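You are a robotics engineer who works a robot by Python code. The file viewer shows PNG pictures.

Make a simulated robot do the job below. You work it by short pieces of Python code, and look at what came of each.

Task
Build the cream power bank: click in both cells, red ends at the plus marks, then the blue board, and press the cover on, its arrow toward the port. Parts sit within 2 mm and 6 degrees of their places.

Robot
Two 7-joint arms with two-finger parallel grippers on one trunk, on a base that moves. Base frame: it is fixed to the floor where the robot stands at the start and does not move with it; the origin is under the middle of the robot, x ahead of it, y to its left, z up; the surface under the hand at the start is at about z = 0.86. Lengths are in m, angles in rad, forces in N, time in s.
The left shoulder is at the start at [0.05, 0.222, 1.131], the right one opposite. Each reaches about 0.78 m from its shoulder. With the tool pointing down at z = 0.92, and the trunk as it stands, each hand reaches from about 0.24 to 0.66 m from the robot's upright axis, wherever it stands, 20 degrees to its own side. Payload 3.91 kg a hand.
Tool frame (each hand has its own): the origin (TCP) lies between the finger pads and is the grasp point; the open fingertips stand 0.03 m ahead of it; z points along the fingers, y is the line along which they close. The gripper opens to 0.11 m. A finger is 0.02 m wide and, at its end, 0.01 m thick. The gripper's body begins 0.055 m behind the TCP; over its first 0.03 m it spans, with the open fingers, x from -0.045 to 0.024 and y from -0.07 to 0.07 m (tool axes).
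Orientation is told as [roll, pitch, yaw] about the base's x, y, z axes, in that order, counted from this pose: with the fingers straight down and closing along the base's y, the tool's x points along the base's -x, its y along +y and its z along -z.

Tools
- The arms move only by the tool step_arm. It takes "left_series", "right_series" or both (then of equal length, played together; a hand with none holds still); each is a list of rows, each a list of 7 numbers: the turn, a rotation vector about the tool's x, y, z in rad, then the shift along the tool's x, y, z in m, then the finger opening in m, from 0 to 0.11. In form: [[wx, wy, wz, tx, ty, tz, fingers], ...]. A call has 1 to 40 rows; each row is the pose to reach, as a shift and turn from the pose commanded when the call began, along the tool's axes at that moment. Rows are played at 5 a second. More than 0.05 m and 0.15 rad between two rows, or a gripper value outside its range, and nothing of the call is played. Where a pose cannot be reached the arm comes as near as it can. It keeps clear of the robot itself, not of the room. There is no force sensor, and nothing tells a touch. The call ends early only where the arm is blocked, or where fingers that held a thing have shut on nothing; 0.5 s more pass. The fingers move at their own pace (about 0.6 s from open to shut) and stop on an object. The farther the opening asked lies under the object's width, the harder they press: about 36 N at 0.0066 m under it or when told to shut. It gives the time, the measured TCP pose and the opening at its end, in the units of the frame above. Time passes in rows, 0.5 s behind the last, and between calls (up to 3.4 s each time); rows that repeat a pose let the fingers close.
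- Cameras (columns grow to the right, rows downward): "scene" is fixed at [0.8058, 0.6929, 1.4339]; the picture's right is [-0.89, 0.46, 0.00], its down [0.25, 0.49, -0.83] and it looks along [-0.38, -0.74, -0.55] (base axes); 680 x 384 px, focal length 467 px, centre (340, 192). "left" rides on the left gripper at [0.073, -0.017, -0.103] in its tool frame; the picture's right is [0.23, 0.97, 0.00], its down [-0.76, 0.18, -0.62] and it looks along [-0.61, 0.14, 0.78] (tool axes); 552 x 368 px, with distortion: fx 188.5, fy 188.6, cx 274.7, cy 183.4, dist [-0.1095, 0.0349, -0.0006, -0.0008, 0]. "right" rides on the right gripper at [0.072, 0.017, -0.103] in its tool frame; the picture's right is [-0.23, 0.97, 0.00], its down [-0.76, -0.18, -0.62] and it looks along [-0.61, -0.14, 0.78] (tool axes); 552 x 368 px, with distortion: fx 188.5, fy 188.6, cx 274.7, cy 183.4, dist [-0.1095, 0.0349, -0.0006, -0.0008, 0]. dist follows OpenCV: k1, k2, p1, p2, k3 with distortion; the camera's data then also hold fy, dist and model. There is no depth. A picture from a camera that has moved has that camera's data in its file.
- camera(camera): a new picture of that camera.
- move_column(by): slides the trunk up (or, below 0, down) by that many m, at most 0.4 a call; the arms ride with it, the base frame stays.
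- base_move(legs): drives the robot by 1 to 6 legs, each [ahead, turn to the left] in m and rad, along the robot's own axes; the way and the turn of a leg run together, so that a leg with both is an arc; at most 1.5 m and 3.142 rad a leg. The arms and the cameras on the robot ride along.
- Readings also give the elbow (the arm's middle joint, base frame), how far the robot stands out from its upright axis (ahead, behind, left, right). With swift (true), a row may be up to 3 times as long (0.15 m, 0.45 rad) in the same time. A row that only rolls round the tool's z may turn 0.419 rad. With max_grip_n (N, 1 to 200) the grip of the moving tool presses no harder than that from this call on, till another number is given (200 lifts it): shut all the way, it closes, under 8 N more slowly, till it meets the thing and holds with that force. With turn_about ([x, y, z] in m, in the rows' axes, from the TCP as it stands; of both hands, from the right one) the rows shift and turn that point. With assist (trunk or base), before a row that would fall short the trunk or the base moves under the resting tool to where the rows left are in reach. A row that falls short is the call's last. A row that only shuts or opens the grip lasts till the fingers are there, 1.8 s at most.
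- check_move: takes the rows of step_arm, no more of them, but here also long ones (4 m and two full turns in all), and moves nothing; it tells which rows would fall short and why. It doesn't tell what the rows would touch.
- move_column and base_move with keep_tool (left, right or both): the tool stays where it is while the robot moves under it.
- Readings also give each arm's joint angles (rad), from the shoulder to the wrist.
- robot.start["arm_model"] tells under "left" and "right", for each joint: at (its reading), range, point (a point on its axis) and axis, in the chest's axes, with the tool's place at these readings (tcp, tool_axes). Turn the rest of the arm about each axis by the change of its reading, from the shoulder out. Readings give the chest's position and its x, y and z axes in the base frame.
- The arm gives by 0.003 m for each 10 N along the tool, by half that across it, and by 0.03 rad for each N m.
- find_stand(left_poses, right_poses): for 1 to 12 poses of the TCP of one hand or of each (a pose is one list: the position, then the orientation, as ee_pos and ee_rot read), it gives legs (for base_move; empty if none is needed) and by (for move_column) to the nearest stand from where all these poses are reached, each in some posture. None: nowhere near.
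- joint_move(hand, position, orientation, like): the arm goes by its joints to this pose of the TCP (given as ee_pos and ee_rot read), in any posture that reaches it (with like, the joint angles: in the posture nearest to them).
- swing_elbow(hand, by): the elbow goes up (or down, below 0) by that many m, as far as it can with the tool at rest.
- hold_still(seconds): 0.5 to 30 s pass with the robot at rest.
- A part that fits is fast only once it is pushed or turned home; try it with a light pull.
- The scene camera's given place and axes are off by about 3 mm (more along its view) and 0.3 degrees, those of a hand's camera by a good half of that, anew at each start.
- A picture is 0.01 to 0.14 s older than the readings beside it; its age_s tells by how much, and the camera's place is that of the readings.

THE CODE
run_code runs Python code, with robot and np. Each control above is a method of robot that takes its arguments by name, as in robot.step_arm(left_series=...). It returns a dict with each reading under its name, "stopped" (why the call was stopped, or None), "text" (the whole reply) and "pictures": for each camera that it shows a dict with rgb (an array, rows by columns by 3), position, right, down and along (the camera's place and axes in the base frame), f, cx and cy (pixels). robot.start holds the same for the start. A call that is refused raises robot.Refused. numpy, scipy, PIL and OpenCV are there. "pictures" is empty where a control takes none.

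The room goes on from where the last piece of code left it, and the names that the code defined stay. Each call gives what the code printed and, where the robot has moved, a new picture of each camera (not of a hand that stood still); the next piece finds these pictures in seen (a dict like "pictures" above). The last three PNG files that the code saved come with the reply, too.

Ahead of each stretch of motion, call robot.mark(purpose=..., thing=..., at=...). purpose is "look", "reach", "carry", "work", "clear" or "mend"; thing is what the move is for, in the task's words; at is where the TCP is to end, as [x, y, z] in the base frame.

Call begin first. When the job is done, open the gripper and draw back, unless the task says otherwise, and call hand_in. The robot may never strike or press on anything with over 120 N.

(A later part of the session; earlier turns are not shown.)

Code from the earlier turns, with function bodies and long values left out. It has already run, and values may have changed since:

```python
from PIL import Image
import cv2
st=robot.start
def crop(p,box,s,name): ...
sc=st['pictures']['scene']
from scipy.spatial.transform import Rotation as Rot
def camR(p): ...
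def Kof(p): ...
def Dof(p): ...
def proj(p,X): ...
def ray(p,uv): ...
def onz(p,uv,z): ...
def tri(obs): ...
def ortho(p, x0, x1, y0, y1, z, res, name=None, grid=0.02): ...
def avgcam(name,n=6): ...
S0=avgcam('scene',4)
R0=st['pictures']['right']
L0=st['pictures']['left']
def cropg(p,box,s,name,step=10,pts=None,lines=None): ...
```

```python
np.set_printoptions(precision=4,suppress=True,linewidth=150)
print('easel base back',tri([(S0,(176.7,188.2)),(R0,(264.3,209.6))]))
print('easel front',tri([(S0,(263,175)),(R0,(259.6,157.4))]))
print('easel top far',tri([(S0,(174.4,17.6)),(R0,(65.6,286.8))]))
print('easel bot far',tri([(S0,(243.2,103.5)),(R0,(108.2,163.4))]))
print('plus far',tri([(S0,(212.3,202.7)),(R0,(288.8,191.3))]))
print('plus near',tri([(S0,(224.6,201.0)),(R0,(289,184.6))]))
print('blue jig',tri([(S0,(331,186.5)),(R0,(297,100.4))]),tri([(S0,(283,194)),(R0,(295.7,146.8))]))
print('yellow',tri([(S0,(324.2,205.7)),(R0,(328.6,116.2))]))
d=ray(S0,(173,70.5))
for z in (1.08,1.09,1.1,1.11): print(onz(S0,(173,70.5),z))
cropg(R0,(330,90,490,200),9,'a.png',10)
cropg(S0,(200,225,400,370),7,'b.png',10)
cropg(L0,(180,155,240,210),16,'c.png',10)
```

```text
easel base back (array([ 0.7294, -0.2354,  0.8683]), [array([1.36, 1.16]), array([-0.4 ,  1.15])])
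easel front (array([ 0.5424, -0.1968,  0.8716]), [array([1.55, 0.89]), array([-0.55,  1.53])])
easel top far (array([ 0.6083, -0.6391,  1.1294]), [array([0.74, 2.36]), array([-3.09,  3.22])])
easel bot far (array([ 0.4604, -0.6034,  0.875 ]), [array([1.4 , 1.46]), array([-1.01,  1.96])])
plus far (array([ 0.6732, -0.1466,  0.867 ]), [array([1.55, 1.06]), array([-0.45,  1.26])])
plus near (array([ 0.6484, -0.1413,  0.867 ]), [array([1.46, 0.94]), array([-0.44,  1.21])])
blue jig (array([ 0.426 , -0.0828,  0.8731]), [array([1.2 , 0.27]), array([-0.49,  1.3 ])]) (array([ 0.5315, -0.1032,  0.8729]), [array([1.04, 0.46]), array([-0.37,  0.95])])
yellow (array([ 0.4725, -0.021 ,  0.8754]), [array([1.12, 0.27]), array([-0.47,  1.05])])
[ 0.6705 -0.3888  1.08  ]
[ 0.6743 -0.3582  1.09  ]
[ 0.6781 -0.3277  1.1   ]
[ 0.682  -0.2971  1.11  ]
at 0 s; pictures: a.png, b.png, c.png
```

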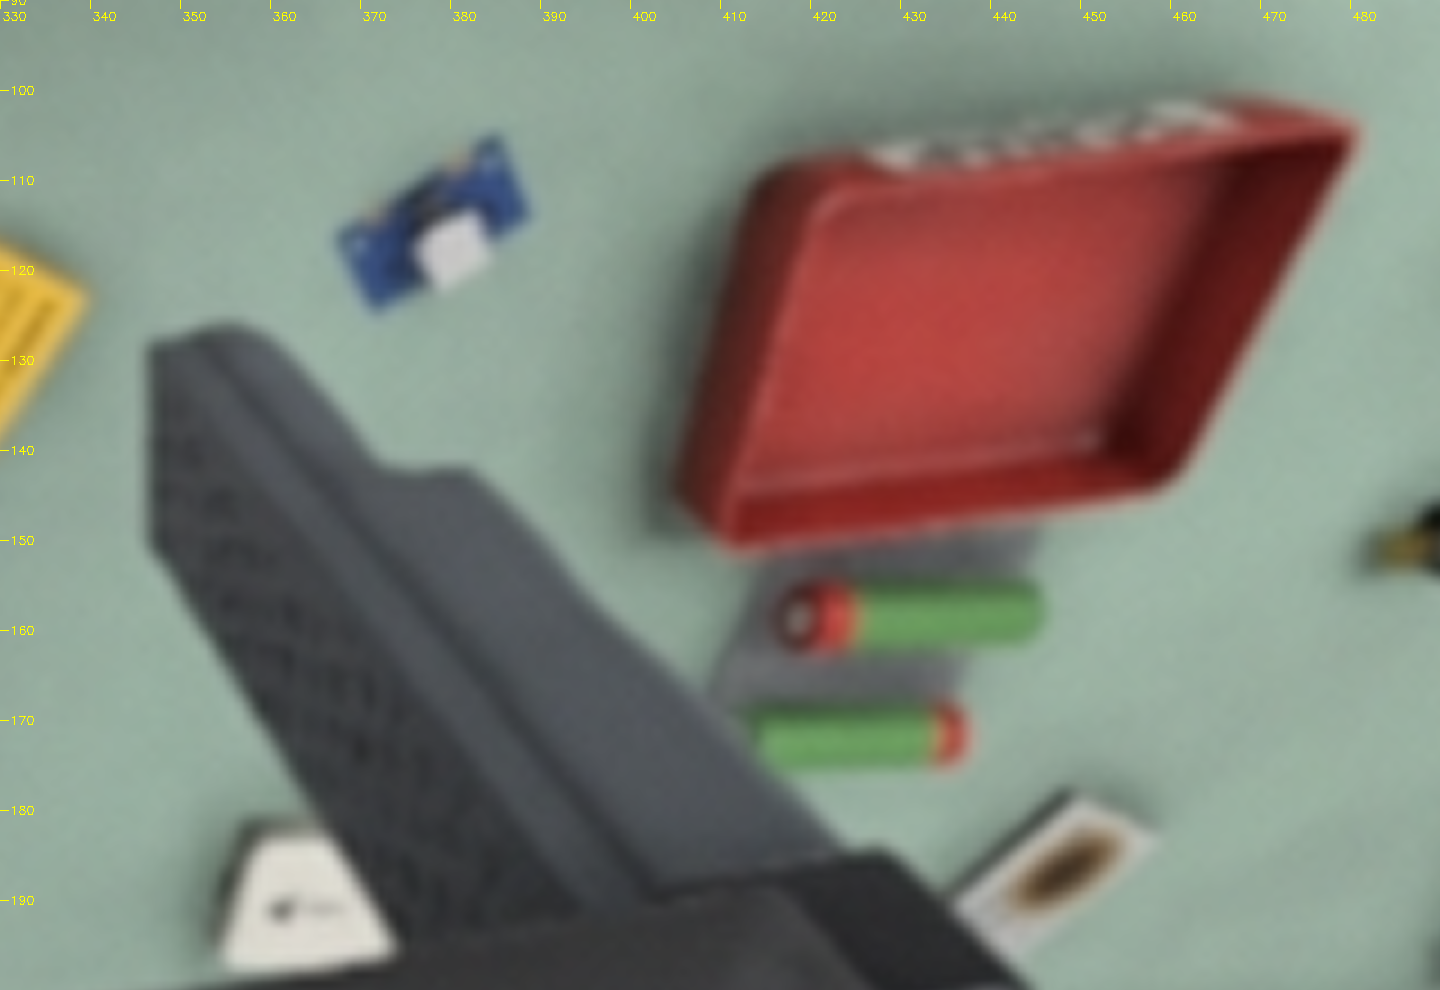

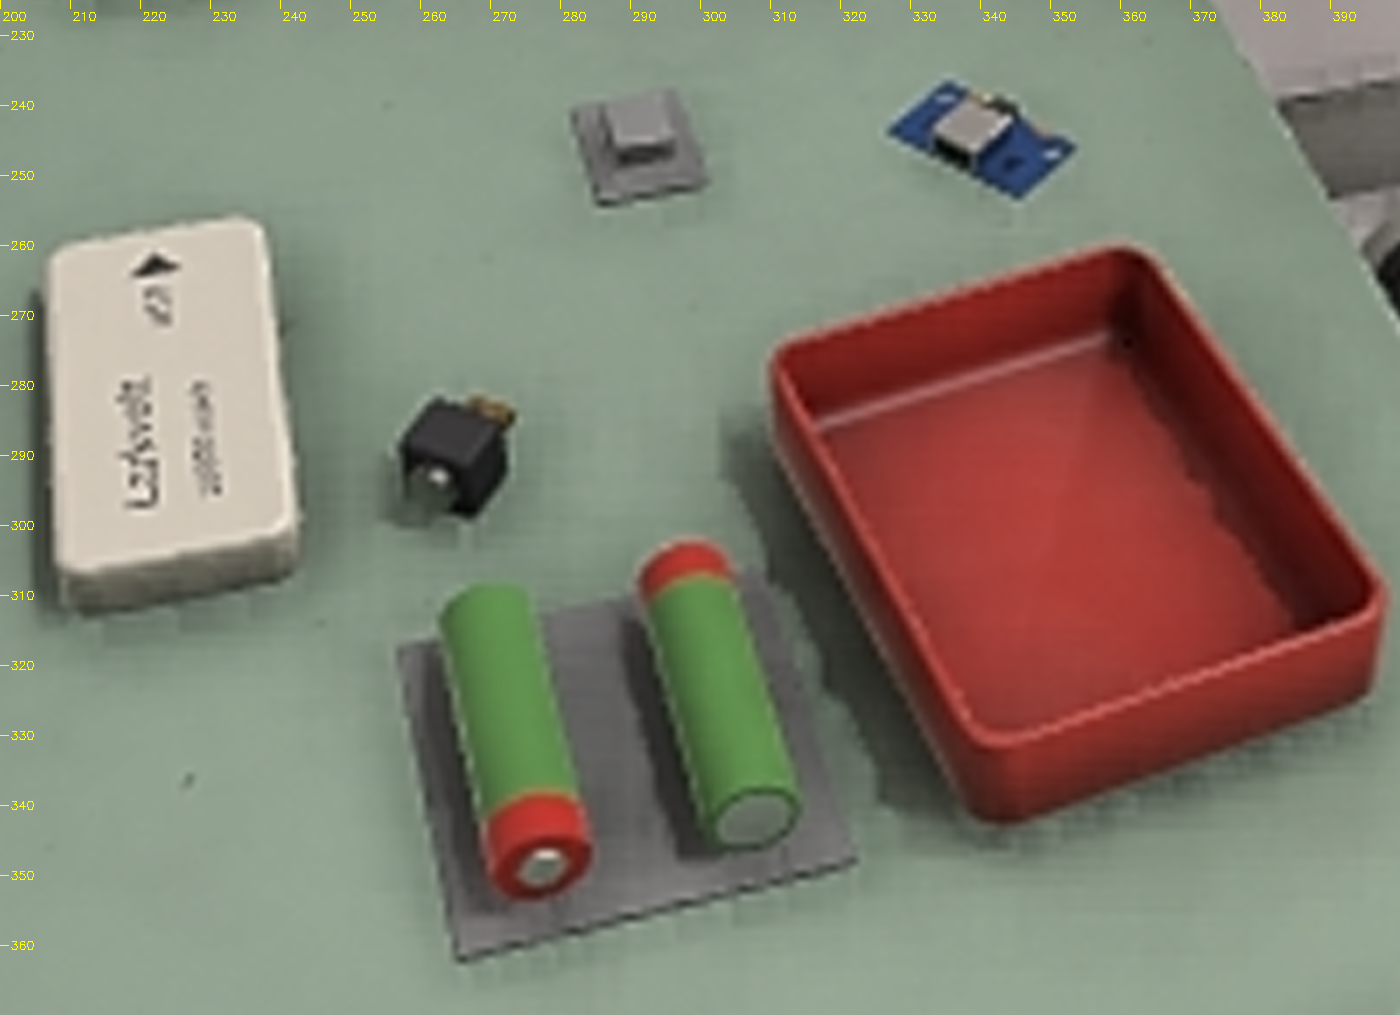

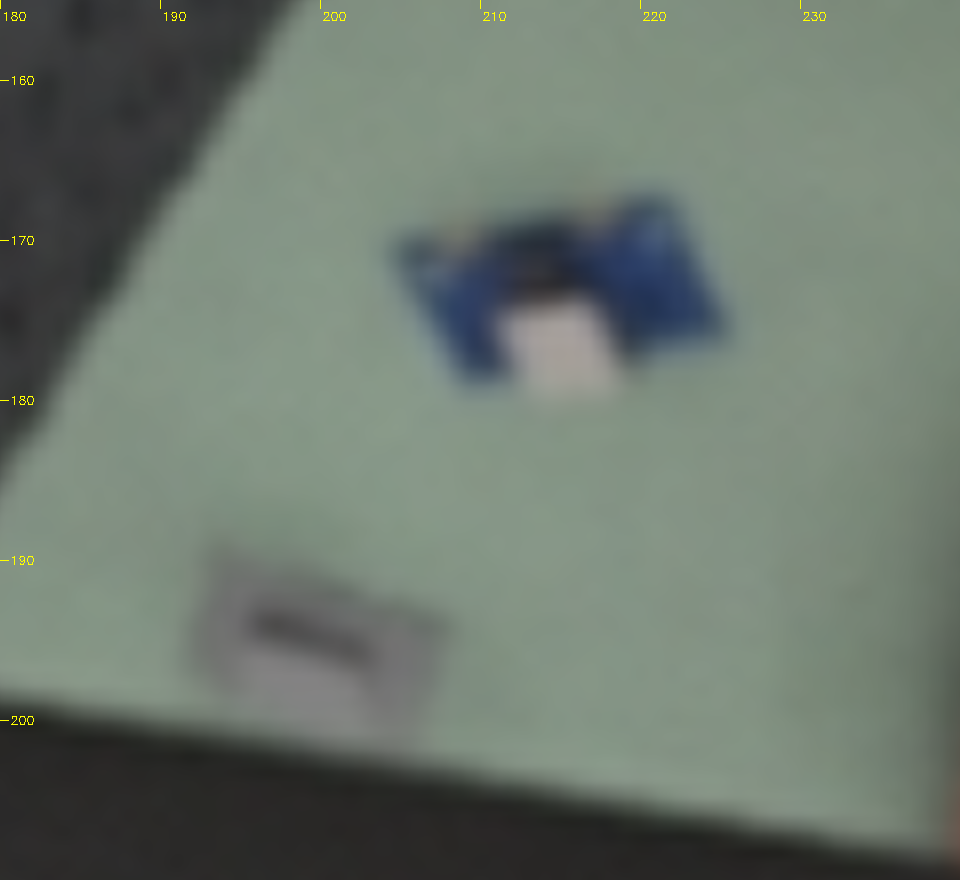

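```python
print('board c1',tri([(S0,(335.7,236.6)),(R0,(367.2,116.3)),(L0,(204.3,170.3))]))
print('board c2',tri([(S0,(353.8,246)),(R0,(385,104.8)),(L0,(221.8,167))]))
print('board c3',tri([(S0,(345.6,253.5)),(R0,(389,114)),(L0,(225.4,176.2))]))
print('board c4',tri([(S0,(326.7,243.8)),(R0,(371.7,125)),(L0,(209,179.2))]))
print('arrow',tri([(S0,(222,263.1)),(R0,(361.4,190.9))]))
print('cell near red end / far', onz(S0,(307.8,341.8),0.885),onz(R0,(418.7,158.7),0.885),onz(S0,(277.4,348.2),0.885),onz(R0,(434.5,171.7),0.885))
print('tray corner',tri([(S0,(310.7,276)),(R0,(410.5,150.5))]))
for uv in [(256.7,317.5),(265.4,362.3),(322.4,347.8)]: print(onz(S0,uv,0.866))
for uv in [(206.3,260),(237.3,255.4),(242.4,300),(207.8,307.3)]: print(onz(S0,uv,0.88))
yw=np.radians(-101)
poses=[[0.647,0.24,0.91,0,0,yw],[0.69,0.235,0.91,0,0,yw+np.pi],[0.68,-0.12,0.9,0,0,yw],[0.657,-0.165,0.9,0,0,yw],[0.657,-0.165,0.98,0,0,yw],[0.5,0.095,0.895,0,0,np.radians(20)],[0.725,0.095,0.9,0,0,yw]]
print(robot.find_stand(left_poses=poses)['text'])
print(robot.find_stand(right_poses=poses)['text'])
```

```text
board c1 (array([0.4926, 0.0692, 0.865 ]), [array([0.71, 0.76]), array([0.08, 0.  ]), array([-0.8,  0.4])])
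board c2 (array([0.4746, 0.1088, 0.864 ]), [array([0.8 , 0.93]), array([ 0.33, -0.02]), array([-1.1 ,  0.34])])
board c3 (array([0.4981, 0.1199, 0.8644]), [array([0.65, 0.6 ]), array([0.21, 0.26]), array([-0.67,  0.05])])
board c4 (array([0.5168, 0.0807, 0.8649]), [array([1.02, 0.8 ]), array([-0.02,  0.36]), array([-0.74,  0.27])])
arrow (array([0.7082, 0.0594, 0.8793]), [array([1.33, 0.67]), array([-0.35,  0.83])])
cell near red end / far [0.6464 0.2824 0.885 ] [0.6232 0.2023 0.885 ] [0.689  0.2728 0.885 ] [0.6775 0.2585 0.885 ]
tray corner (array([0.5895, 0.1696, 0.8918]), [array([0.75, 0.17]), array([-0.3 ,  0.47])])
[0.6931 0.1893 0.866 ]
[0.7087 0.2731 0.866 ]
[0.6262 0.2877 0.866 ]
[0.7322 0.037  0.88  ]
[0.6803 0.0501 0.88  ]
[0.7044 0.1571 0.88  ]
[0.757  0.1472 0.88  ]
legs: [[0.0, -0.785], [0.2121, 0.0], [0.0, 0.524]]
by: 0.0
legs: [[0.0, 0.785], [0.2121, 0.0], [0.0, -0.262]]
by: 0.0
at 0 s; pictures: scene
```

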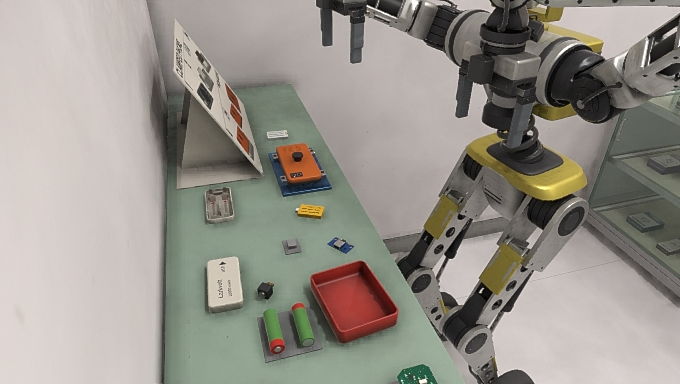

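```python
from scipy.optimize import least_squares
AM=st['arm_model']
RD=np.diag([-1.,1,-1])
def toolR(rpy): return Rot.from_euler('xyz',rpy).as_matrix()@RD
def fk(q,h='left'):
    m=AM[h]; R=np.eye(3); t=np.zeros(3); pts=[]
    for i in range(7):
        a=np.array(m['axis'][i]);a=a/np.linalg.norm(a); c=np.array(m['point'][i])
        pts.append(R@c+t)
        Ri=Rot.from_rotvec(a*(q[i]-m['at'][i])).as_matrix()
        t=t+R@(c-Ri@c); R=R@Ri
    return R@np.array(m['tcp'])+t, R@np.array(m['tool_axes']).T, np.array(pts)
def ik(pos,rpy,base,q0,h='left',cz=1.1321,w=0.002):
    Rb=Rot.from_euler('z',base[2]).as_matrix()
    p=Rb.T@(np.array(pos)-[base[0],base[1],cz]); R=Rb.T@toolR(rpy)
    rg=np.array(AM[h]['range']); mid=rg.mean(1); hw=(rg[:,1]-rg[:,0])/2
    def f(q):
        a,b,_=fk(q,h); return np.r_[a-p,0.2*Rot.from_matrix(b@R.T).as_rotvec(),w*((q-mid)/hw)**4]
    r=least_squares(f,np.clip(q0,rg[:,0]+1e-3,rg[:,1]-1e-3),bounds=(rg[:,0],rg[:,1]))
    return r.x,np.linalg.norm(r.fun[:6]),np.min(hw-abs(r.x-mid))
for base in [(0.176,-0.031,-0.35),(0.14,-0.06,-0.4),(0.12,-0.12,-0.25),(0.11,-0.07,-0.55)]:
    print(base)
    for P in poses:
        q,e,mg=ik(P[:3],P[3:],base,np.array(AM['left']['at']))
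        print('  ',np.round(P,2),np.round(q,2),round(e,4),round(mg,2),np.round(fk(q)[2][3],2))
# legs of bench and of the robot
for uv in [(274,97),(337,66),(495,60),(180,75)]:
    print(uv, onz(L0 if uv[0]==274 else R0,uv,0))
d=ray(S0,(570,220)); hip=S0['position']+d*(0-S0['position'][0])/d[0]; print('hip',hip)
d=ray(S0,(475.5,341)); print('knee',S0['position']+d*(hip[1]-S0['position'][1])/d[1])
cropg(L0,(0,0,552,260),2.6,'a.png',20)
cropg(R0,(0,0,552,260),2.6,'b.png',20)
```

```text
(0.176, -0.031, -0.35)
   [ 0.65  0.24  0.91  0.    0.   -1.76] [-0.34  1.86  0.04  1.96  1.72 -1.18 -0.99] 0.0 0.55 [0.1  0.51 0.07]
   [0.69 0.24 0.91 0.   0.   1.38] [-0.61  2.01  0.21  1.78  1.87 -1.09  2.05] 0.0 0.54 [0.14 0.49 0.1 ]
   [ 0.68 -0.12  0.9   0.    0.   -1.76] [-1.15  2.57  0.93  1.75  1.85 -0.92 -0.41] 0.0691 0.0 [0.29 0.37 0.09]
   [ 0.66 -0.16  0.9   0.    0.   -1.76] [-1.15  2.57  0.97  1.83  1.82 -0.86 -0.31] 0.0969 0.0 [0.29 0.37 0.09]
   [ 0.66 -0.16  0.98  0.    0.   -1.76] [-1.15  2.57  1.17  1.76  1.87 -1.1  -0.33] 0.0783 0.0 [0.29 0.37 0.1 ]
   [0.5  0.1  0.9  0.   0.   0.35] [-0.79  2.21  0.45  2.51  1.5  -0.96  2.05] 0.002 0.0 [0.19 0.46 0.12]
   [ 0.72  0.1   0.9   0.    0.   -1.76] [-1.03  2.38  0.6   1.62  1.99 -1.02 -0.87] 0.0 0.13 [0.25 0.42 0.1 ]
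(0.14, -0.06, -0.4)
   [ 0.65  0.24  0.91  0.    0.   -1.76] [-0.16  1.8  -0.14  1.81  1.73 -1.23 -1.15] 0.0 0.7 [0.08 0.51 0.06]
   [0.69 0.24 0.91 0.   0.   1.38] [-0.57  1.94  0.17  1.62  1.89 -1.14  1.9 ] 0.0 0.58 [0.13 0.5  0.08]
   [ 0.68 -0.12  0.9   0.    0.   -1.76] [-1.15  2.57  0.85  1.62  1.93 -0.98 -0.53] 0.042 0.0 [0.29 0.37 0.09]
   [ 0.66 -0.16  0.9   0.    0.   -1.76] [-1.15  2.57  0.91  1.71  1.87 -0.92 -0.41] 0.0664 0.0 [0.29 0.37 0.09]
   [ 0.66 -0.16  0.98  0.    0.   -1.76] [-1.15  2.57  1.12  1.62  1.9  -1.2  -0.43] 0.0477 0.0 [0.29 0.37 0.1 ]
   [0.5  0.1  0.9  0.   0.   0.35] [-0.55  2.01  0.2   2.46  1.51 -1.04  1.82] 0.0 0.06 [0.13 0.49 0.1 ]
   [ 0.72  0.1   0.9   0.    0.   -1.76] [-1.    2.31  0.51  1.5   2.06 -1.03 -1.03] 0.0 0.15 [0.23 0.44 0.1 ]
(0.12, -0.12, -0.25)
   [ 0.65  0.24  0.91  0.    0.   -1.76] [-0.75  2.05  0.28  1.51  1.99 -1.1  -1.43] 0.0 0.41 [0.16 0.48 0.09]
   [0.69 0.24 0.91 0.   0.   1.38] [-0.94  2.18  0.38  1.29  2.15 -1.1   1.6 ] 0.0 0.21 [0.2  0.46 0.09]
   [ 0.68 -0.12  0.9   0.    0.   -1.76] [-1.15  2.57  0.87  1.6   1.93 -0.93 -0.69] 0.0614 0.0 [0.29 0.37 0.09]
   [ 0.66 -0.16  0.9   0.    0.   -1.76] [-1.15  2.57  0.92  1.7   1.87 -0.89 -0.57] 0.0817 0.0 [0.29 0.37 0.09]
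   [ 0.66 -0.16  0.98  0.    0.   -1.76] [-1.15  2.57  1.12  1.62  1.9  -1.15 -0.58] 0.0632 0.0 [0.29 0.37 0.1 ]
   [0.5  0.1  0.9  0.   0.   0.35] [-0.62  2.06  0.26  2.28  1.62 -1.01  1.51] 0.0 0.23 [0.15 0.48 0.11]
   [ 0.72  0.1   0.9   0.    0.   -1.76] [-1.15  2.47  0.59  1.22  2.19 -1.08 -1.29] 0.0001 0.0 [0.28 0.4  0.08]
(0.11, -0.07, -0.55)
   [ 0.65  0.24  0.91  0.    0.   -1.76] [-0.66  1.25  0.8   1.75  1.34 -1.72 -1.27] 0.0 0.29 [ 0.01  0.51 -0.07]
   [0.69 0.24 0.91 0.   0.   1.38] [-0.48  1.42  0.51  1.55  1.44 -1.6   1.84] 0.0 0.41 [ 0.05  0.52 -0.04]
   [ 0.68 -0.12  0.9   0.    0.   -1.76] [-1.15  2.54  0.73  1.45  2.04 -1.07 -0.64] 0.0001 0.0 [0.29 0.38 0.09]
   [ 0.66 -0.16  0.9   0.    0.   -1.76] [-1.15  2.57  0.79  1.53  1.99 -1.03 -0.5 ] 0.017 0.0 [0.29 0.37 0.09]
   [ 0.66 -0.16  0.98  0.    0.   -1.76] [-1.12  2.57  0.99  1.43  2.   -1.32 -0.52] 0.0001 0.0 [0.29 0.37 0.1 ]
   [0.5  0.1  0.9  0.   0.   0.35] [ 0.25  1.87 -0.62  2.45  1.49 -1.12  1.67] 0.0 0.06 [0.05 0.51 0.08]
   [ 0.72  0.1   0.9   0.    0.   -1.76] [-0.84  2.12  0.32  1.49  2.04 -1.05 -1.1 ] 0.0 0.31 [0.18 0.47 0.09]
(274, 97) [0.4977 0.2398 0.    ]
(337, 66) [0.5144 0.2352 0.    ]
(495, 60) [0.6865 1.1731 0.    ]
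(180, 75) [ 0.3377 -0.7075 -0.    ]
hip [0.     0.2057 0.8281]
knee [0.2027 0.2057 0.548 ]
at 0 s; pictures: a.png, b.png
```

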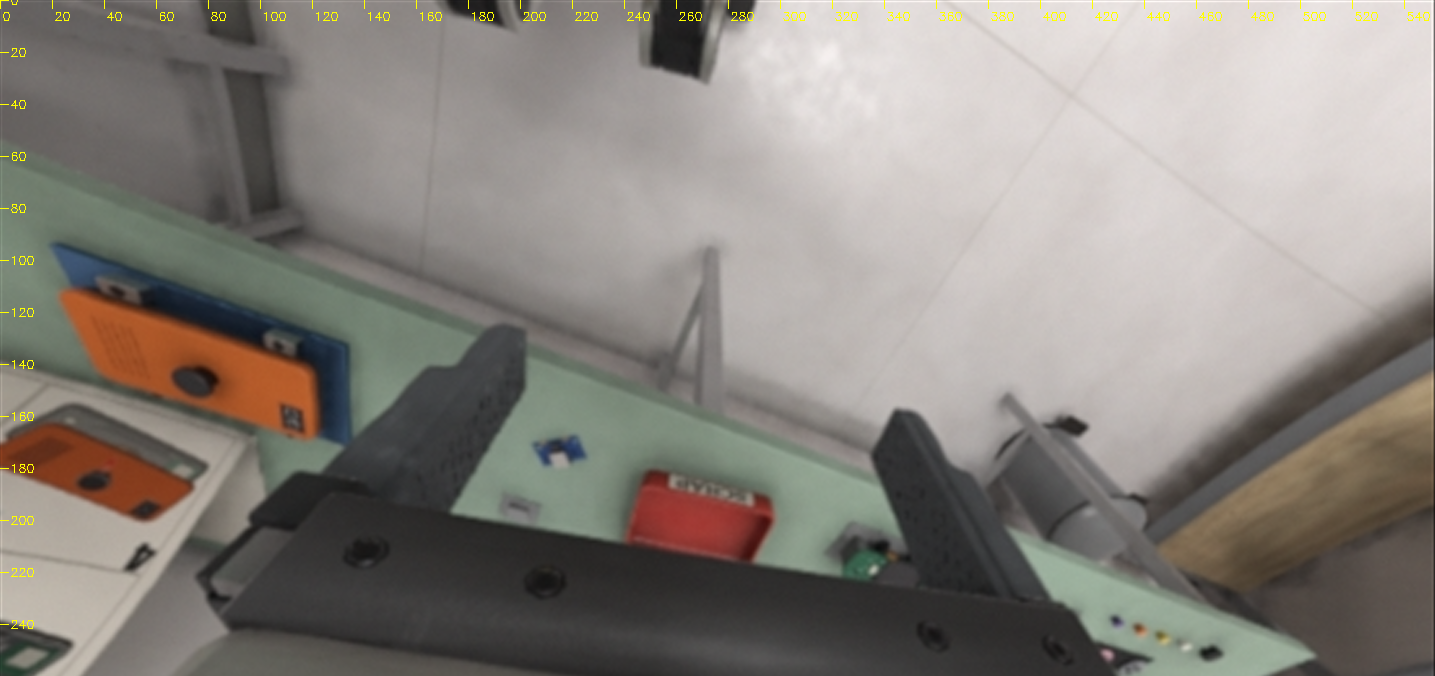

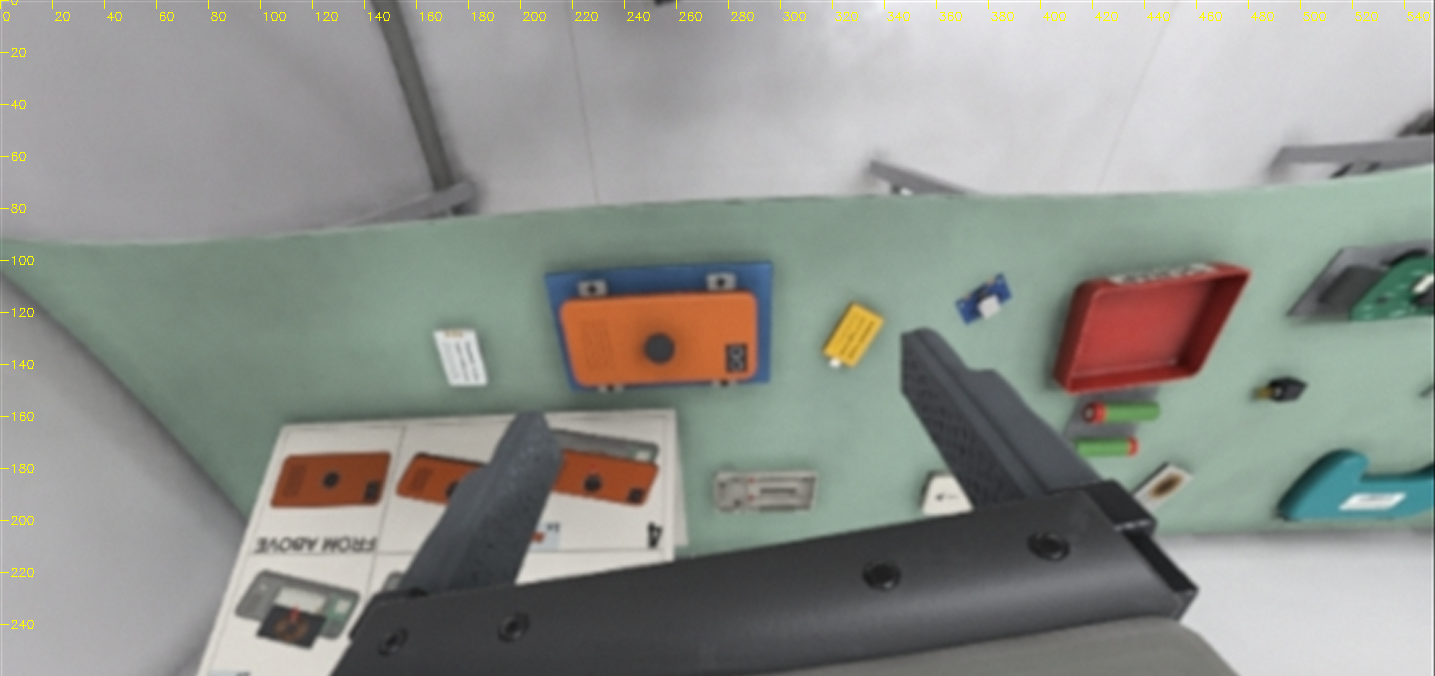

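```python
def rows_from(p0,R0_,path):
    rows=[]
    for p,R,g in path:
        rows.append([float(v) for v in np.r_[Rot.from_matrix(R0_.T@R).as_rotvec(),R0_.T@(np.array(p)-p0),g]])
    return rows
def Ry(yaw): return toolR([0,0,yaw])
D=np.radians
seq=[([0.685,0.24,0.99],79),([0.685,0.24,0.903],79),([0.685,0.24,0.96],79),([0.66,0.08,0.98],-11),([0.68,-0.12,0.96],-101),([0.68,-0.12,0.9],-101),([0.68,-0.12,0.96],-101),([0.64,0.25,0.96],-101),([0.64,0.25,0.9],-101),([0.64,0.25,0.96],-101),([0.655,-0.115,0.9],-101),([0.5,0.095,0.97],25),([0.5,0.095,0.897],25),([0.5,0.095,0.95],25),([0.657,-0.168,0.95],-101),([0.657,-0.168,0.9],-101),([0.72,0.1,0.96],-101),([0.72,0.1,0.9],-101)]
p0=np.array(st['left_ee_pos']);Rl0=toolR(st['left_ee_rot'])
for a,hh in [(0.07,-0.75),(0.05,-0.8),(0.07,-0.6),(0.03,-0.85)]:
    base=(a*np.sin(hh)/hh,a*(1-np.cos(hh))/hh,hh)
    Rb=Rot.from_euler('z',hh).as_matrix()
    path=[(Rb.T@(np.array(p)-[base[0],base[1],0]),Rb.T@Ry(D(y)),0.05) for p,y in seq]
    print(np.round(base,3),robot.check_move(left_series=rows_from(p0,Rl0,path))['text'])
    q=np.array(AM['left']['at'])
    for P in poses:
        q,e,mg=ik(P[:3],P[3:],base,np.array(AM['left']['at']))
        print('  ',np.round(P,2),np.round(q,2),round(e,4),round(mg,2))
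```

```text
[ 0.064 -0.025 -0.75 ] every row is in reach
   [ 0.65  0.24  0.91  0.    0.   -1.76] [-0.76  1.12  1.01  1.69  1.27 -1.79 -1.28] 0.0 0.22
   [0.69 0.24 0.91 0.   0.   1.38] [-0.64  1.26  0.84  1.48  1.31 -1.72  1.81] 0.0 0.29
   [ 0.68 -0.12  0.9   0.    0.   -1.76] [-1.12  2.42  0.61  1.33  2.11 -1.07 -0.71] 0.0001 0.04
   [ 0.66 -0.16  0.9   0.    0.   -1.76] [-1.15  2.53  0.65  1.32  2.14 -1.07 -0.62] 0.0001 0.0
   [ 0.66 -0.16  0.98  0.    0.   -1.76] [-1.05  2.46  0.8   1.32  2.08 -1.29 -0.6 ] 0.0 0.1
   [0.5  0.1  0.9  0.   0.   0.35] [ 0.6   1.93 -0.99  2.39  1.52 -1.12  1.66] 0.0 0.13
   [ 0.72  0.1   0.9   0.    0.   -1.76] [-0.72  1.97  0.21  1.39  2.   -1.12 -1.11] 0.0 0.43
[ 0.045 -0.019 -0.8  ] every row is in reach
   [ 0.65  0.24  0.91  0.    0.   -1.76] [-0.77  1.11  1.05  1.62  1.25 -1.8  -1.32] 0.0 0.21
   [0.69 0.24 0.91 0.   0.   1.38] [-0.65  1.25  0.88  1.41  1.29 -1.72  1.77] 0.0 0.28
   [ 0.68 -0.12  0.9   0.    0.   -1.76] [-1.11  2.39  0.56  1.27  2.15 -1.08 -0.77] 0.0001 0.04
   [ 0.66 -0.16  0.9   0.    0.   -1.76] [-1.15  2.48  0.62  1.26  2.16 -1.08 -0.67] 0.0001 0.0
   [ 0.66 -0.16  0.98  0.    0.   -1.76] [-1.04  2.43  0.75  1.26  2.1  -1.3  -0.65] 0.0 0.11
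   [0.5  0.1  0.9  0.   0.   0.35] [ 0.69  1.96 -1.08  2.34  1.55 -1.11  1.62] 0.0 0.17
   [ 0.72  0.1   0.9   0.    0.   -1.76] [ 1.32  1.43 -1.42  1.32  1.56 -1.47 -1.08] 0.0 0.54
[ 0.066 -0.02  -0.6  ] left hand would fall short: row 5, 6, 7, 11, 15, 16, 17 (row 5: joint 1, 2 at its end (1 is at the shoulder); short by 0.013 m and 0.087 rad; another posture of the arm reaches the last pose; with assist the robot looks for a place from which the rows are in reach)
   [ 0.65  0.24  0.91  0.    0.   -1.76] [-0.51  1.4   0.55  1.64  1.43 -1.62 -1.18] 0.0 0.39
   [0.69 0.24 0.91 0.   0.   1.38] [ 1.22  1.51 -1.3   1.43  1.56 -1.49  1.89] 0.0 0.52
   [ 0.68 -0.12  0.9   0.    0.   -1.76] [-1.15  2.57  0.69  1.32  2.12 -1.01 -0.71] 0.0255 0.0
   [ 0.66 -0.16  0.9   0.    0.   -1.76] [-1.15  2.57  0.77  1.42  2.04 -0.97 -0.57] 0.0449 0.0
   [ 0.66 -0.16  0.98  0.    0.   -1.76] [-1.15  2.57  0.99  1.3   2.   -1.26 -0.59] 0.0263 0.0
   [0.5  0.1  0.9  0.   0.   0.35] [-0.28  1.85 -0.05  2.31  1.55 -1.15  1.72] 0.0 0.21
   [ 0.72  0.1   0.9   0.    0.   -1.76] [-1.01  2.24  0.41  1.27  2.17 -1.07 -1.16] 0.0 0.14
[ 0.027 -0.012 -0.85 ] every row is in reach
   [ 0.65  0.24  0.91  0.    0.   -1.76] [-0.77  1.1   1.08  1.55  1.23 -1.8  -1.35] 0.0 0.2
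   [0.69 0.24 0.91 0.   0.   1.38] [-0.65  1.24  0.91  1.34  1.26 -1.73  1.73] 0.0 0.28
   [ 0.68 -0.12  0.9   0.    0.   -1.76] [-1.11  2.35  0.52  1.21  2.19 -1.09 -0.83] 0.0001 0.05
   [ 0.66 -0.16  0.9   0.    0.   -1.76] [-1.15  2.45  0.58  1.2   2.2  -1.09 -0.73] 0.0001 0.0
   [ 0.66 -0.16  0.98  0.    0.   -1.76] [-1.03  2.4   0.7   1.2   2.13 -1.3  -0.71] 0.0 0.12
   [0.5  0.1  0.9  0.   0.   0.35] [ 0.76  1.99 -1.16  2.29  1.57 -1.11  1.57] 0.0 0.22
   [ 0.72  0.1   0.9   0.    0.   -1.76] [ 1.29  1.45 -1.39  1.24  1.57 -1.47 -1.13] 0.0 0.54
at 0 s; pictures: scene
```

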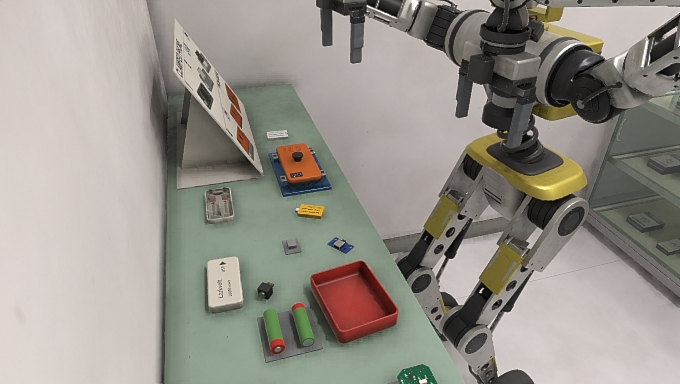

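```python
qn=np.array([1.6,1.0,-1.4,1.5,1.56,-1.5,0])
for a,hh in [(0.11,-0.5),(0.1,-0.6),(0.09,-0.7),(0.13,-0.4)]:
    base=(a*np.sin(hh)/hh,a*(1-np.cos(hh))/hh,hh); print(np.round(base,3))
    for P in poses+[[0.685,0.2,0.99,0,0,D(79)]]:
        q0=qn.copy(); q0[6]=P[5]+0.7
        q,e,mg=ik(P[:3],P[3:],base,q0)
        print('  ',np.round(P,2),np.round(q,2),round(e,4),round(mg,2),np.round(fk(q)[2][3],2))
```

```text
[ 0.105 -0.027 -0.5  ]
   [ 0.65  0.24  0.91  0.    0.   -1.76] [-0.08  1.8  -0.22  1.76  1.75 -1.23 -1.12] 0.0 0.75 [0.07 0.51 0.06]
   [0.69 0.24 0.91 0.   0.   1.38] [ 1.32  1.47 -1.4   1.56  1.55 -1.49  1.97] 0.0 0.51 [ 0.1   0.52 -0.01]
   [ 0.68 -0.12  0.9   0.    0.   -1.76] [ 1.55  0.54 -1.69  1.23  1.6  -1.45 -0.58] 0.0 0.56 [ 0.31  0.36 -0.01]
   [ 0.66 -0.16  0.9   0.    0.   -1.76] [ 1.56  0.42 -1.69  1.18  1.61 -1.45 -0.5 ] 0.0 0.56 [ 0.33  0.33 -0.01]
   [ 0.66 -0.16  0.98  0.    0.   -1.76] [ 1.75  0.42 -1.76  1.19  1.77 -1.53 -0.51] 0.0 0.48 [0.33 0.33 0.05]
   [0.5  0.1  0.9  0.   0.   0.35] [ 1.23  1.45 -1.42  2.39  1.41 -1.47  1.79] 0.0 0.13 [ 0.1   0.52 -0.02]
   [ 0.72  0.1   0.9   0.    0.   -1.76] [ 1.51  1.08 -1.63  1.4   1.56 -1.46 -0.94] 0.0 0.55 [ 0.21  0.48 -0.01]
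   [0.68 0.2  0.99 0.   0.   1.38] [ 1.8   1.41 -1.67  1.61  1.61 -1.69  2.07] 0.0 0.32 [0.12 0.51 0.01]
[ 0.094 -0.029 -0.6  ]
   [ 0.65  0.24  0.91  0.    0.   -1.76] [ 0.45  1.84 -0.8   1.76  1.76 -1.21 -1.17] 0.0 0.72 [0.03 0.51 0.07]
   [0.69 0.24 0.91 0.   0.   1.38] [-0.03  1.78 -0.31  1.56  1.8  -1.24  1.9 ] 0.0 0.76 [0.07 0.51 0.06]
   [ 0.68 -0.12  0.9   0.    0.   -1.76] [ 1.55  0.71 -1.68  1.32  1.59 -1.45 -0.56] 0.0 0.56 [ 0.29  0.4  -0.01]
   [ 0.66 -0.16  0.9   0.    0.   -1.76] [ 1.56  0.59 -1.69  1.28  1.6  -1.44 -0.47] 0.0 0.56 [ 0.31  0.37 -0.01]
   [ 0.66 -0.16  0.98  0.    0.   -1.76] [ 1.77  0.59 -1.77  1.28  1.75 -1.53 -0.49] 0.0 0.48 [0.3  0.37 0.05]
   [0.5  0.1  0.9  0.   0.   0.35] [-0.05  1.84 -0.29  2.41  1.5  -1.15  1.78] 0.0 0.1 [0.07 0.51 0.07]
   [ 0.72  0.1   0.9   0.    0.   -1.76] [ 1.47  1.24 -1.57  1.44  1.55 -1.47 -0.96] 0.0 0.54 [ 0.17  0.5  -0.01]
   [0.68 0.2  0.99 0.   0.   1.38] [ 1.39  1.56 -1.23  1.62  1.58 -1.73  2.04] 0.0 0.28 [0.07 0.52 0.  ]
[ 0.083 -0.03  -0.7  ]
   [ 0.65  0.24  0.91  0.    0.   -1.76] [ 0.79  1.93 -1.16  1.75  1.77 -1.21 -1.22] 0.0 0.64 [-0.01  0.51  0.07]
   [0.69 0.24 0.91 0.   0.   1.38] [ 0.5   1.83 -0.87  1.55  1.82 -1.23  1.85] 0.0 0.74 [0.03 0.51 0.06]
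   [ 0.68 -0.12  0.9   0.    0.   -1.76] [ 1.54  0.88 -1.67  1.39  1.57 -1.45 -0.55] 0.0 0.56 [ 0.26  0.44 -0.01]
   [ 0.66 -0.16  0.9   0.    0.   -1.76] [ 1.55  0.76 -1.68  1.36  1.58 -1.45 -0.46] 0.0 0.56 [ 0.28  0.41 -0.01]
   [ 0.66 -0.16  0.98  0.    0.   -1.76] [ 1.78  0.75 -1.78  1.37  1.73 -1.54 -0.47] 0.0 0.47 [0.28 0.41 0.04]
   [0.5  0.1  0.9  0.   0.   0.35] [ 0.48  1.91 -0.86  2.43  1.5  -1.12  1.71] 0.0 0.08 [0.02 0.51 0.08]
   [ 0.72  0.1   0.9   0.    0.   -1.76] [ 1.38  1.39 -1.48  1.46  1.55 -1.47 -0.99] 0.0 0.54 [ 0.12  0.51 -0.01]
   [0.68 0.2  0.99 0.   0.   1.38] [ 0.31  1.95 -0.54  1.62  1.93 -1.36  1.93] 0.0 0.61 [0.04 0.5  0.1 ]
[ 0.127 -0.026 -0.4  ]
   [ 0.65  0.24  0.91  0.    0.   -1.76] [ 1.31  1.48 -1.39  1.79  1.53 -1.49 -1.05] 0.0 0.51 [ 0.1   0.52 -0.01]
   [0.69 0.24 0.91 0.   0.   1.38] [ 1.46  1.35 -1.54  1.59  1.54 -1.49  2.02] 0.0 0.51 [ 0.13  0.51 -0.01]
   [ 0.68 -0.12  0.9   0.    0.   -1.76] [ 1.56  0.4  -1.7   1.19  1.61 -1.44 -0.57] 0.0 0.56 [ 0.33  0.32 -0.01]
   [ 0.66 -0.16  0.9   0.    0.   -1.76] [ 1.55  0.27 -1.7   1.14  1.61 -1.45 -0.5 ] 0.0 0.56 [ 0.34  0.28 -0.01]
   [ 0.66 -0.16  0.98  0.    0.   -1.76] [ 1.75  0.27 -1.75  1.14  1.78 -1.52 -0.51] 0.0 0.48 [0.34 0.28 0.05]
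   [0.5  0.1  0.9  0.   0.   0.35] [ 1.41  1.29 -1.6   2.38  1.41 -1.48  1.85] 0.0 0.13 [ 0.15  0.5  -0.02]
   [ 0.72  0.1   0.9   0.    0.   -1.76] [ 1.54  0.95 -1.66  1.41  1.57 -1.45 -0.9 ] 0.0 0.55 [ 0.24  0.45 -0.01]
   [0.68 0.2  0.99 0.   0.   1.38] [ 1.84  1.29 -1.75  1.63  1.65 -1.65  2.12] 0.0 0.36 [0.15 0.5  0.02]
at 0 s; pictures: none, as the robot has not moved
```

```python
LOG=[]
def show(r,h='left'):
    LOG.append(r)
    print('t',r['time_s'],'stopped',r['stopped'],'pos',r[h+'_ee_pos'],'rot',r[h+'_ee_rot'],'gap',r[h+'_finger_gap'],'q',r[h+'_joint angles'],'chest',r['chest position'],'base',r['robot x, y, heading'])
robot.mark(purpose='reach',thing='first cell',at=[0.684,0.241,0.903])
r=robot.base_move(legs=[[0.115,-0.43]]); show(r); print(r['text'])
base=r['robot x, y, heading']
qa=np.array(r['left_joint angles'])
qb,e,mg=ik([0.66,0.225,1.0],[0,0,D(79)],base,[1.8,1.35,-1.7,1.6,1.6,-1.7,2.1]);print(qb,e,mg)
Rb=Rot.from_euler('z',base[2]).as_matrix()
for s in np.linspace(0,1,11):
    p,R,pts=fk(qa+(qb-qa)*s); print(Rb@p+[base[0],base[1],1.132],(Rb@R)[:,2],Rb@pts[3]+[base[0],base[1],1.132])
```

```text
t 1.9 stopped None pos [0.4499, 0.031, 1.1233] rot [-0.002, 0.001, -0.433] gap 0.1099 q [-0.255, 2.334, 0.819, 2.217, 2.41, -1.436, 1.009] chest [0.1127, -0.0249, 1.1295] base [0.1122, -0.0268, -0.435]
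time_s: 1.9
left_ee_pos: [0.4499, 0.031, 1.1233]
left_ee_rot: [-0.002, 0.001, -0.433]
left_finger_gap: 0.1099
left_joint angles: [-0.255, 2.334, 0.819, 2.217, 2.41, -1.436, 1.009]
left_elbow: [0.3981, 0.3145, 1.3349]
right_ee_pos: [0.4115, -0.2954, 1.176]
right_ee_rot: [0.0, 0.0, -0.433]
right_finger_gap: 0.11
right_joint angles: [1.957, 0.546, -1.269, 1.674, -1.154, 2.011, -1.868]
right_elbow: [0.2253, -0.4719, 1.2346]
trunk travel left (down, up): [-0.373, 0.11]
robot x, y, heading: [0.1122, -0.0268, -0.435]
stands out: [0.431, 0.293, 0.498, 0.428]
chest position: [0.1127, -0.0249, 1.1295]
chest axes: [[0.9081, -0.4188, -0.0002], [0.4188, 0.9081, 0.0001], [0.0001, -0.0002, 1.0]]
[ 1.8359  1.4271 -1.6792  1.6885  1.6266 -1.7193  2.0773] 1.417696140761888e-05 0.2878285589074656
[0.4491 0.0272 1.1245] [ 0.0007 -0.0018 -1.    ] [0.3991 0.311  1.3378]
[0.4932 0.0704 1.1414] [ 0.0791 -0.0523 -0.9955] [0.3698 0.3479 1.3248]
[0.526  0.1191 1.1495] [ 0.1313 -0.1008 -0.9862] [0.3466 0.3797 1.3016]
[0.5495 0.1658 1.1449] [ 0.157  -0.1486 -0.9764] [0.3316 0.405  1.2711]
[0.5672 0.2037 1.1279] [ 0.1579 -0.1938 -0.9682] [0.326  0.4227 1.2369]
[0.5822 0.2288 1.1018] [ 0.1376 -0.231  -0.9632] [0.3299 0.4325 1.2031]
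[0.5966 0.24   1.0717] [ 0.1019 -0.2513 -0.9625] [0.3424 0.4346 1.1733]
[0.6113 0.24   1.0429] [ 0.0593 -0.2448 -0.9678] [0.3614 0.4302 1.1509]
[0.6266 0.2335 1.0195] [ 0.0208 -0.2028 -0.979 ] [0.3843 0.4205 1.1383]
[0.6427 0.2266 1.0044] [-0.0018 -0.1209 -0.9927] [0.408  0.4074 1.1367]
[0.66   0.225  0.9999] [ 0. -0. -1.] [0.4291 0.3927 1.1461]
at 2 s; pictures: scene, right, left
```

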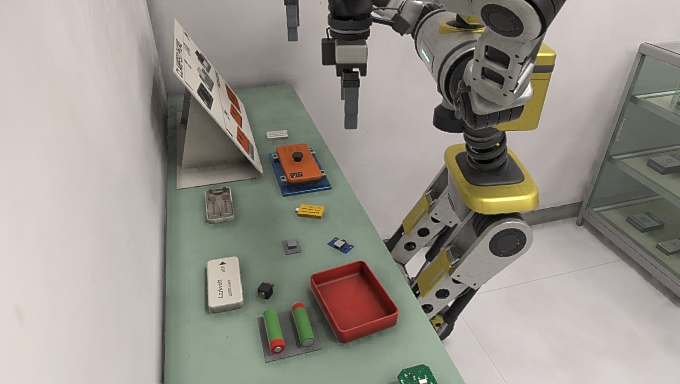

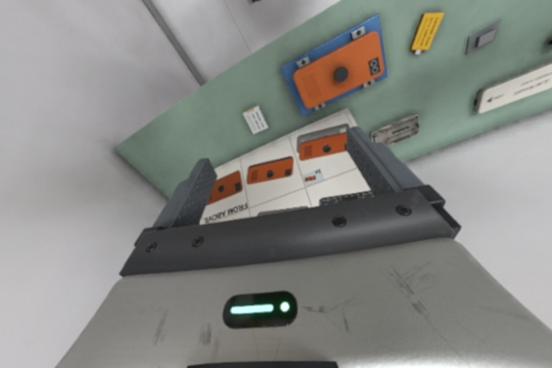

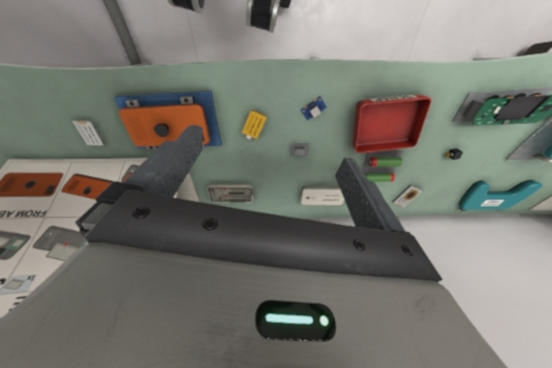

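```python
L1=seen['left'];R1=seen['right'];S1=seen['scene']
print(L1['position'],R1['position'])
robot.mark(purpose='reach',thing='first cell',at=[0.684,0.241,0.903])
r=robot.joint_move(hand='left',position=[0.672,0.225,0.99],orientation=[0,0,float(D(79))],like=[float(v) for v in qb]); show(r)
```

```text
[0.3745 0.0476 1.2243] [ 0.3525 -0.2495  1.2779]
t 6.4 stopped None pos [0.6722, 0.2249, 0.9901] rot [-0.002, -0.001, 1.375] gap 0.1099 q [1.716, 1.389, -1.578, 1.635, 1.604, -1.703, 2.056] chest [0.1128, -0.0248, 1.1297] base [0.1125, -0.0269, -0.435]
at 6 s; pictures: scene, left
```

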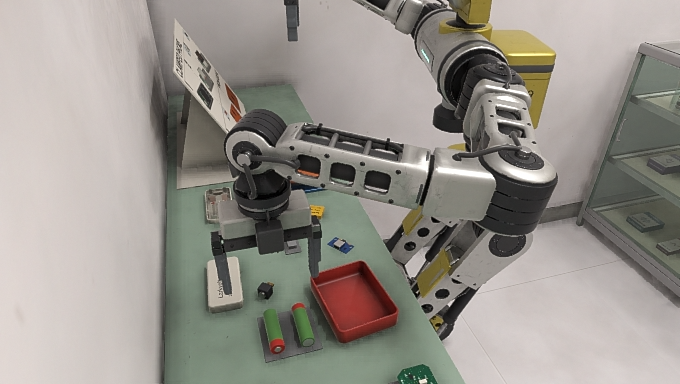

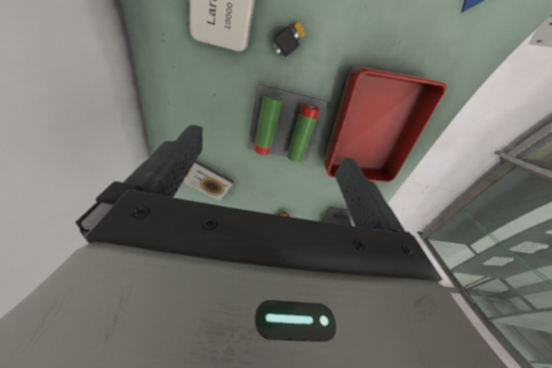

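```python
L2=avgcam('left',4);S2=seen['scene']
for p,rr in [(L0,st),(L1,LOG[0]),(L2,LOG[1]),(seen['left'],LOG[1])]:
    Rt=toolR(rr['left_ee_rot']); print(Rt.T@(p['position']-rr['left_ee_pos']), Rot.from_matrix(Rt.T@camR(p)).as_rotvec(), p['position'])
cropg(L2,(235,75,345,175),11,'a.png',10)
cropg(L1,(280,85,440,215),8,'b.png',10)
ortho(L2,0.58,0.78,0.1,0.32,0.876,0.0002,'c.png',0.01)
```

```text
[ 0.0722 -0.0153 -0.1043] [-0.5684 -0.4513  1.2897] [0.2107 0.1757 1.2271]
[ 0.0755 -0.0168 -0.1009] [-0.5701 -0.4504  1.2856] [0.3745 0.0476 1.2243]
[ 0.0714 -0.0166 -0.1013] [-0.5669 -0.4486  1.2857] [0.6744 0.1516 1.0914]
[ 0.0714 -0.0166 -0.1013] [-0.5669 -0.4486  1.2857] [0.6744 0.1516 1.0914]
at 6 s; pictures: a.png, b.png, c.png
```

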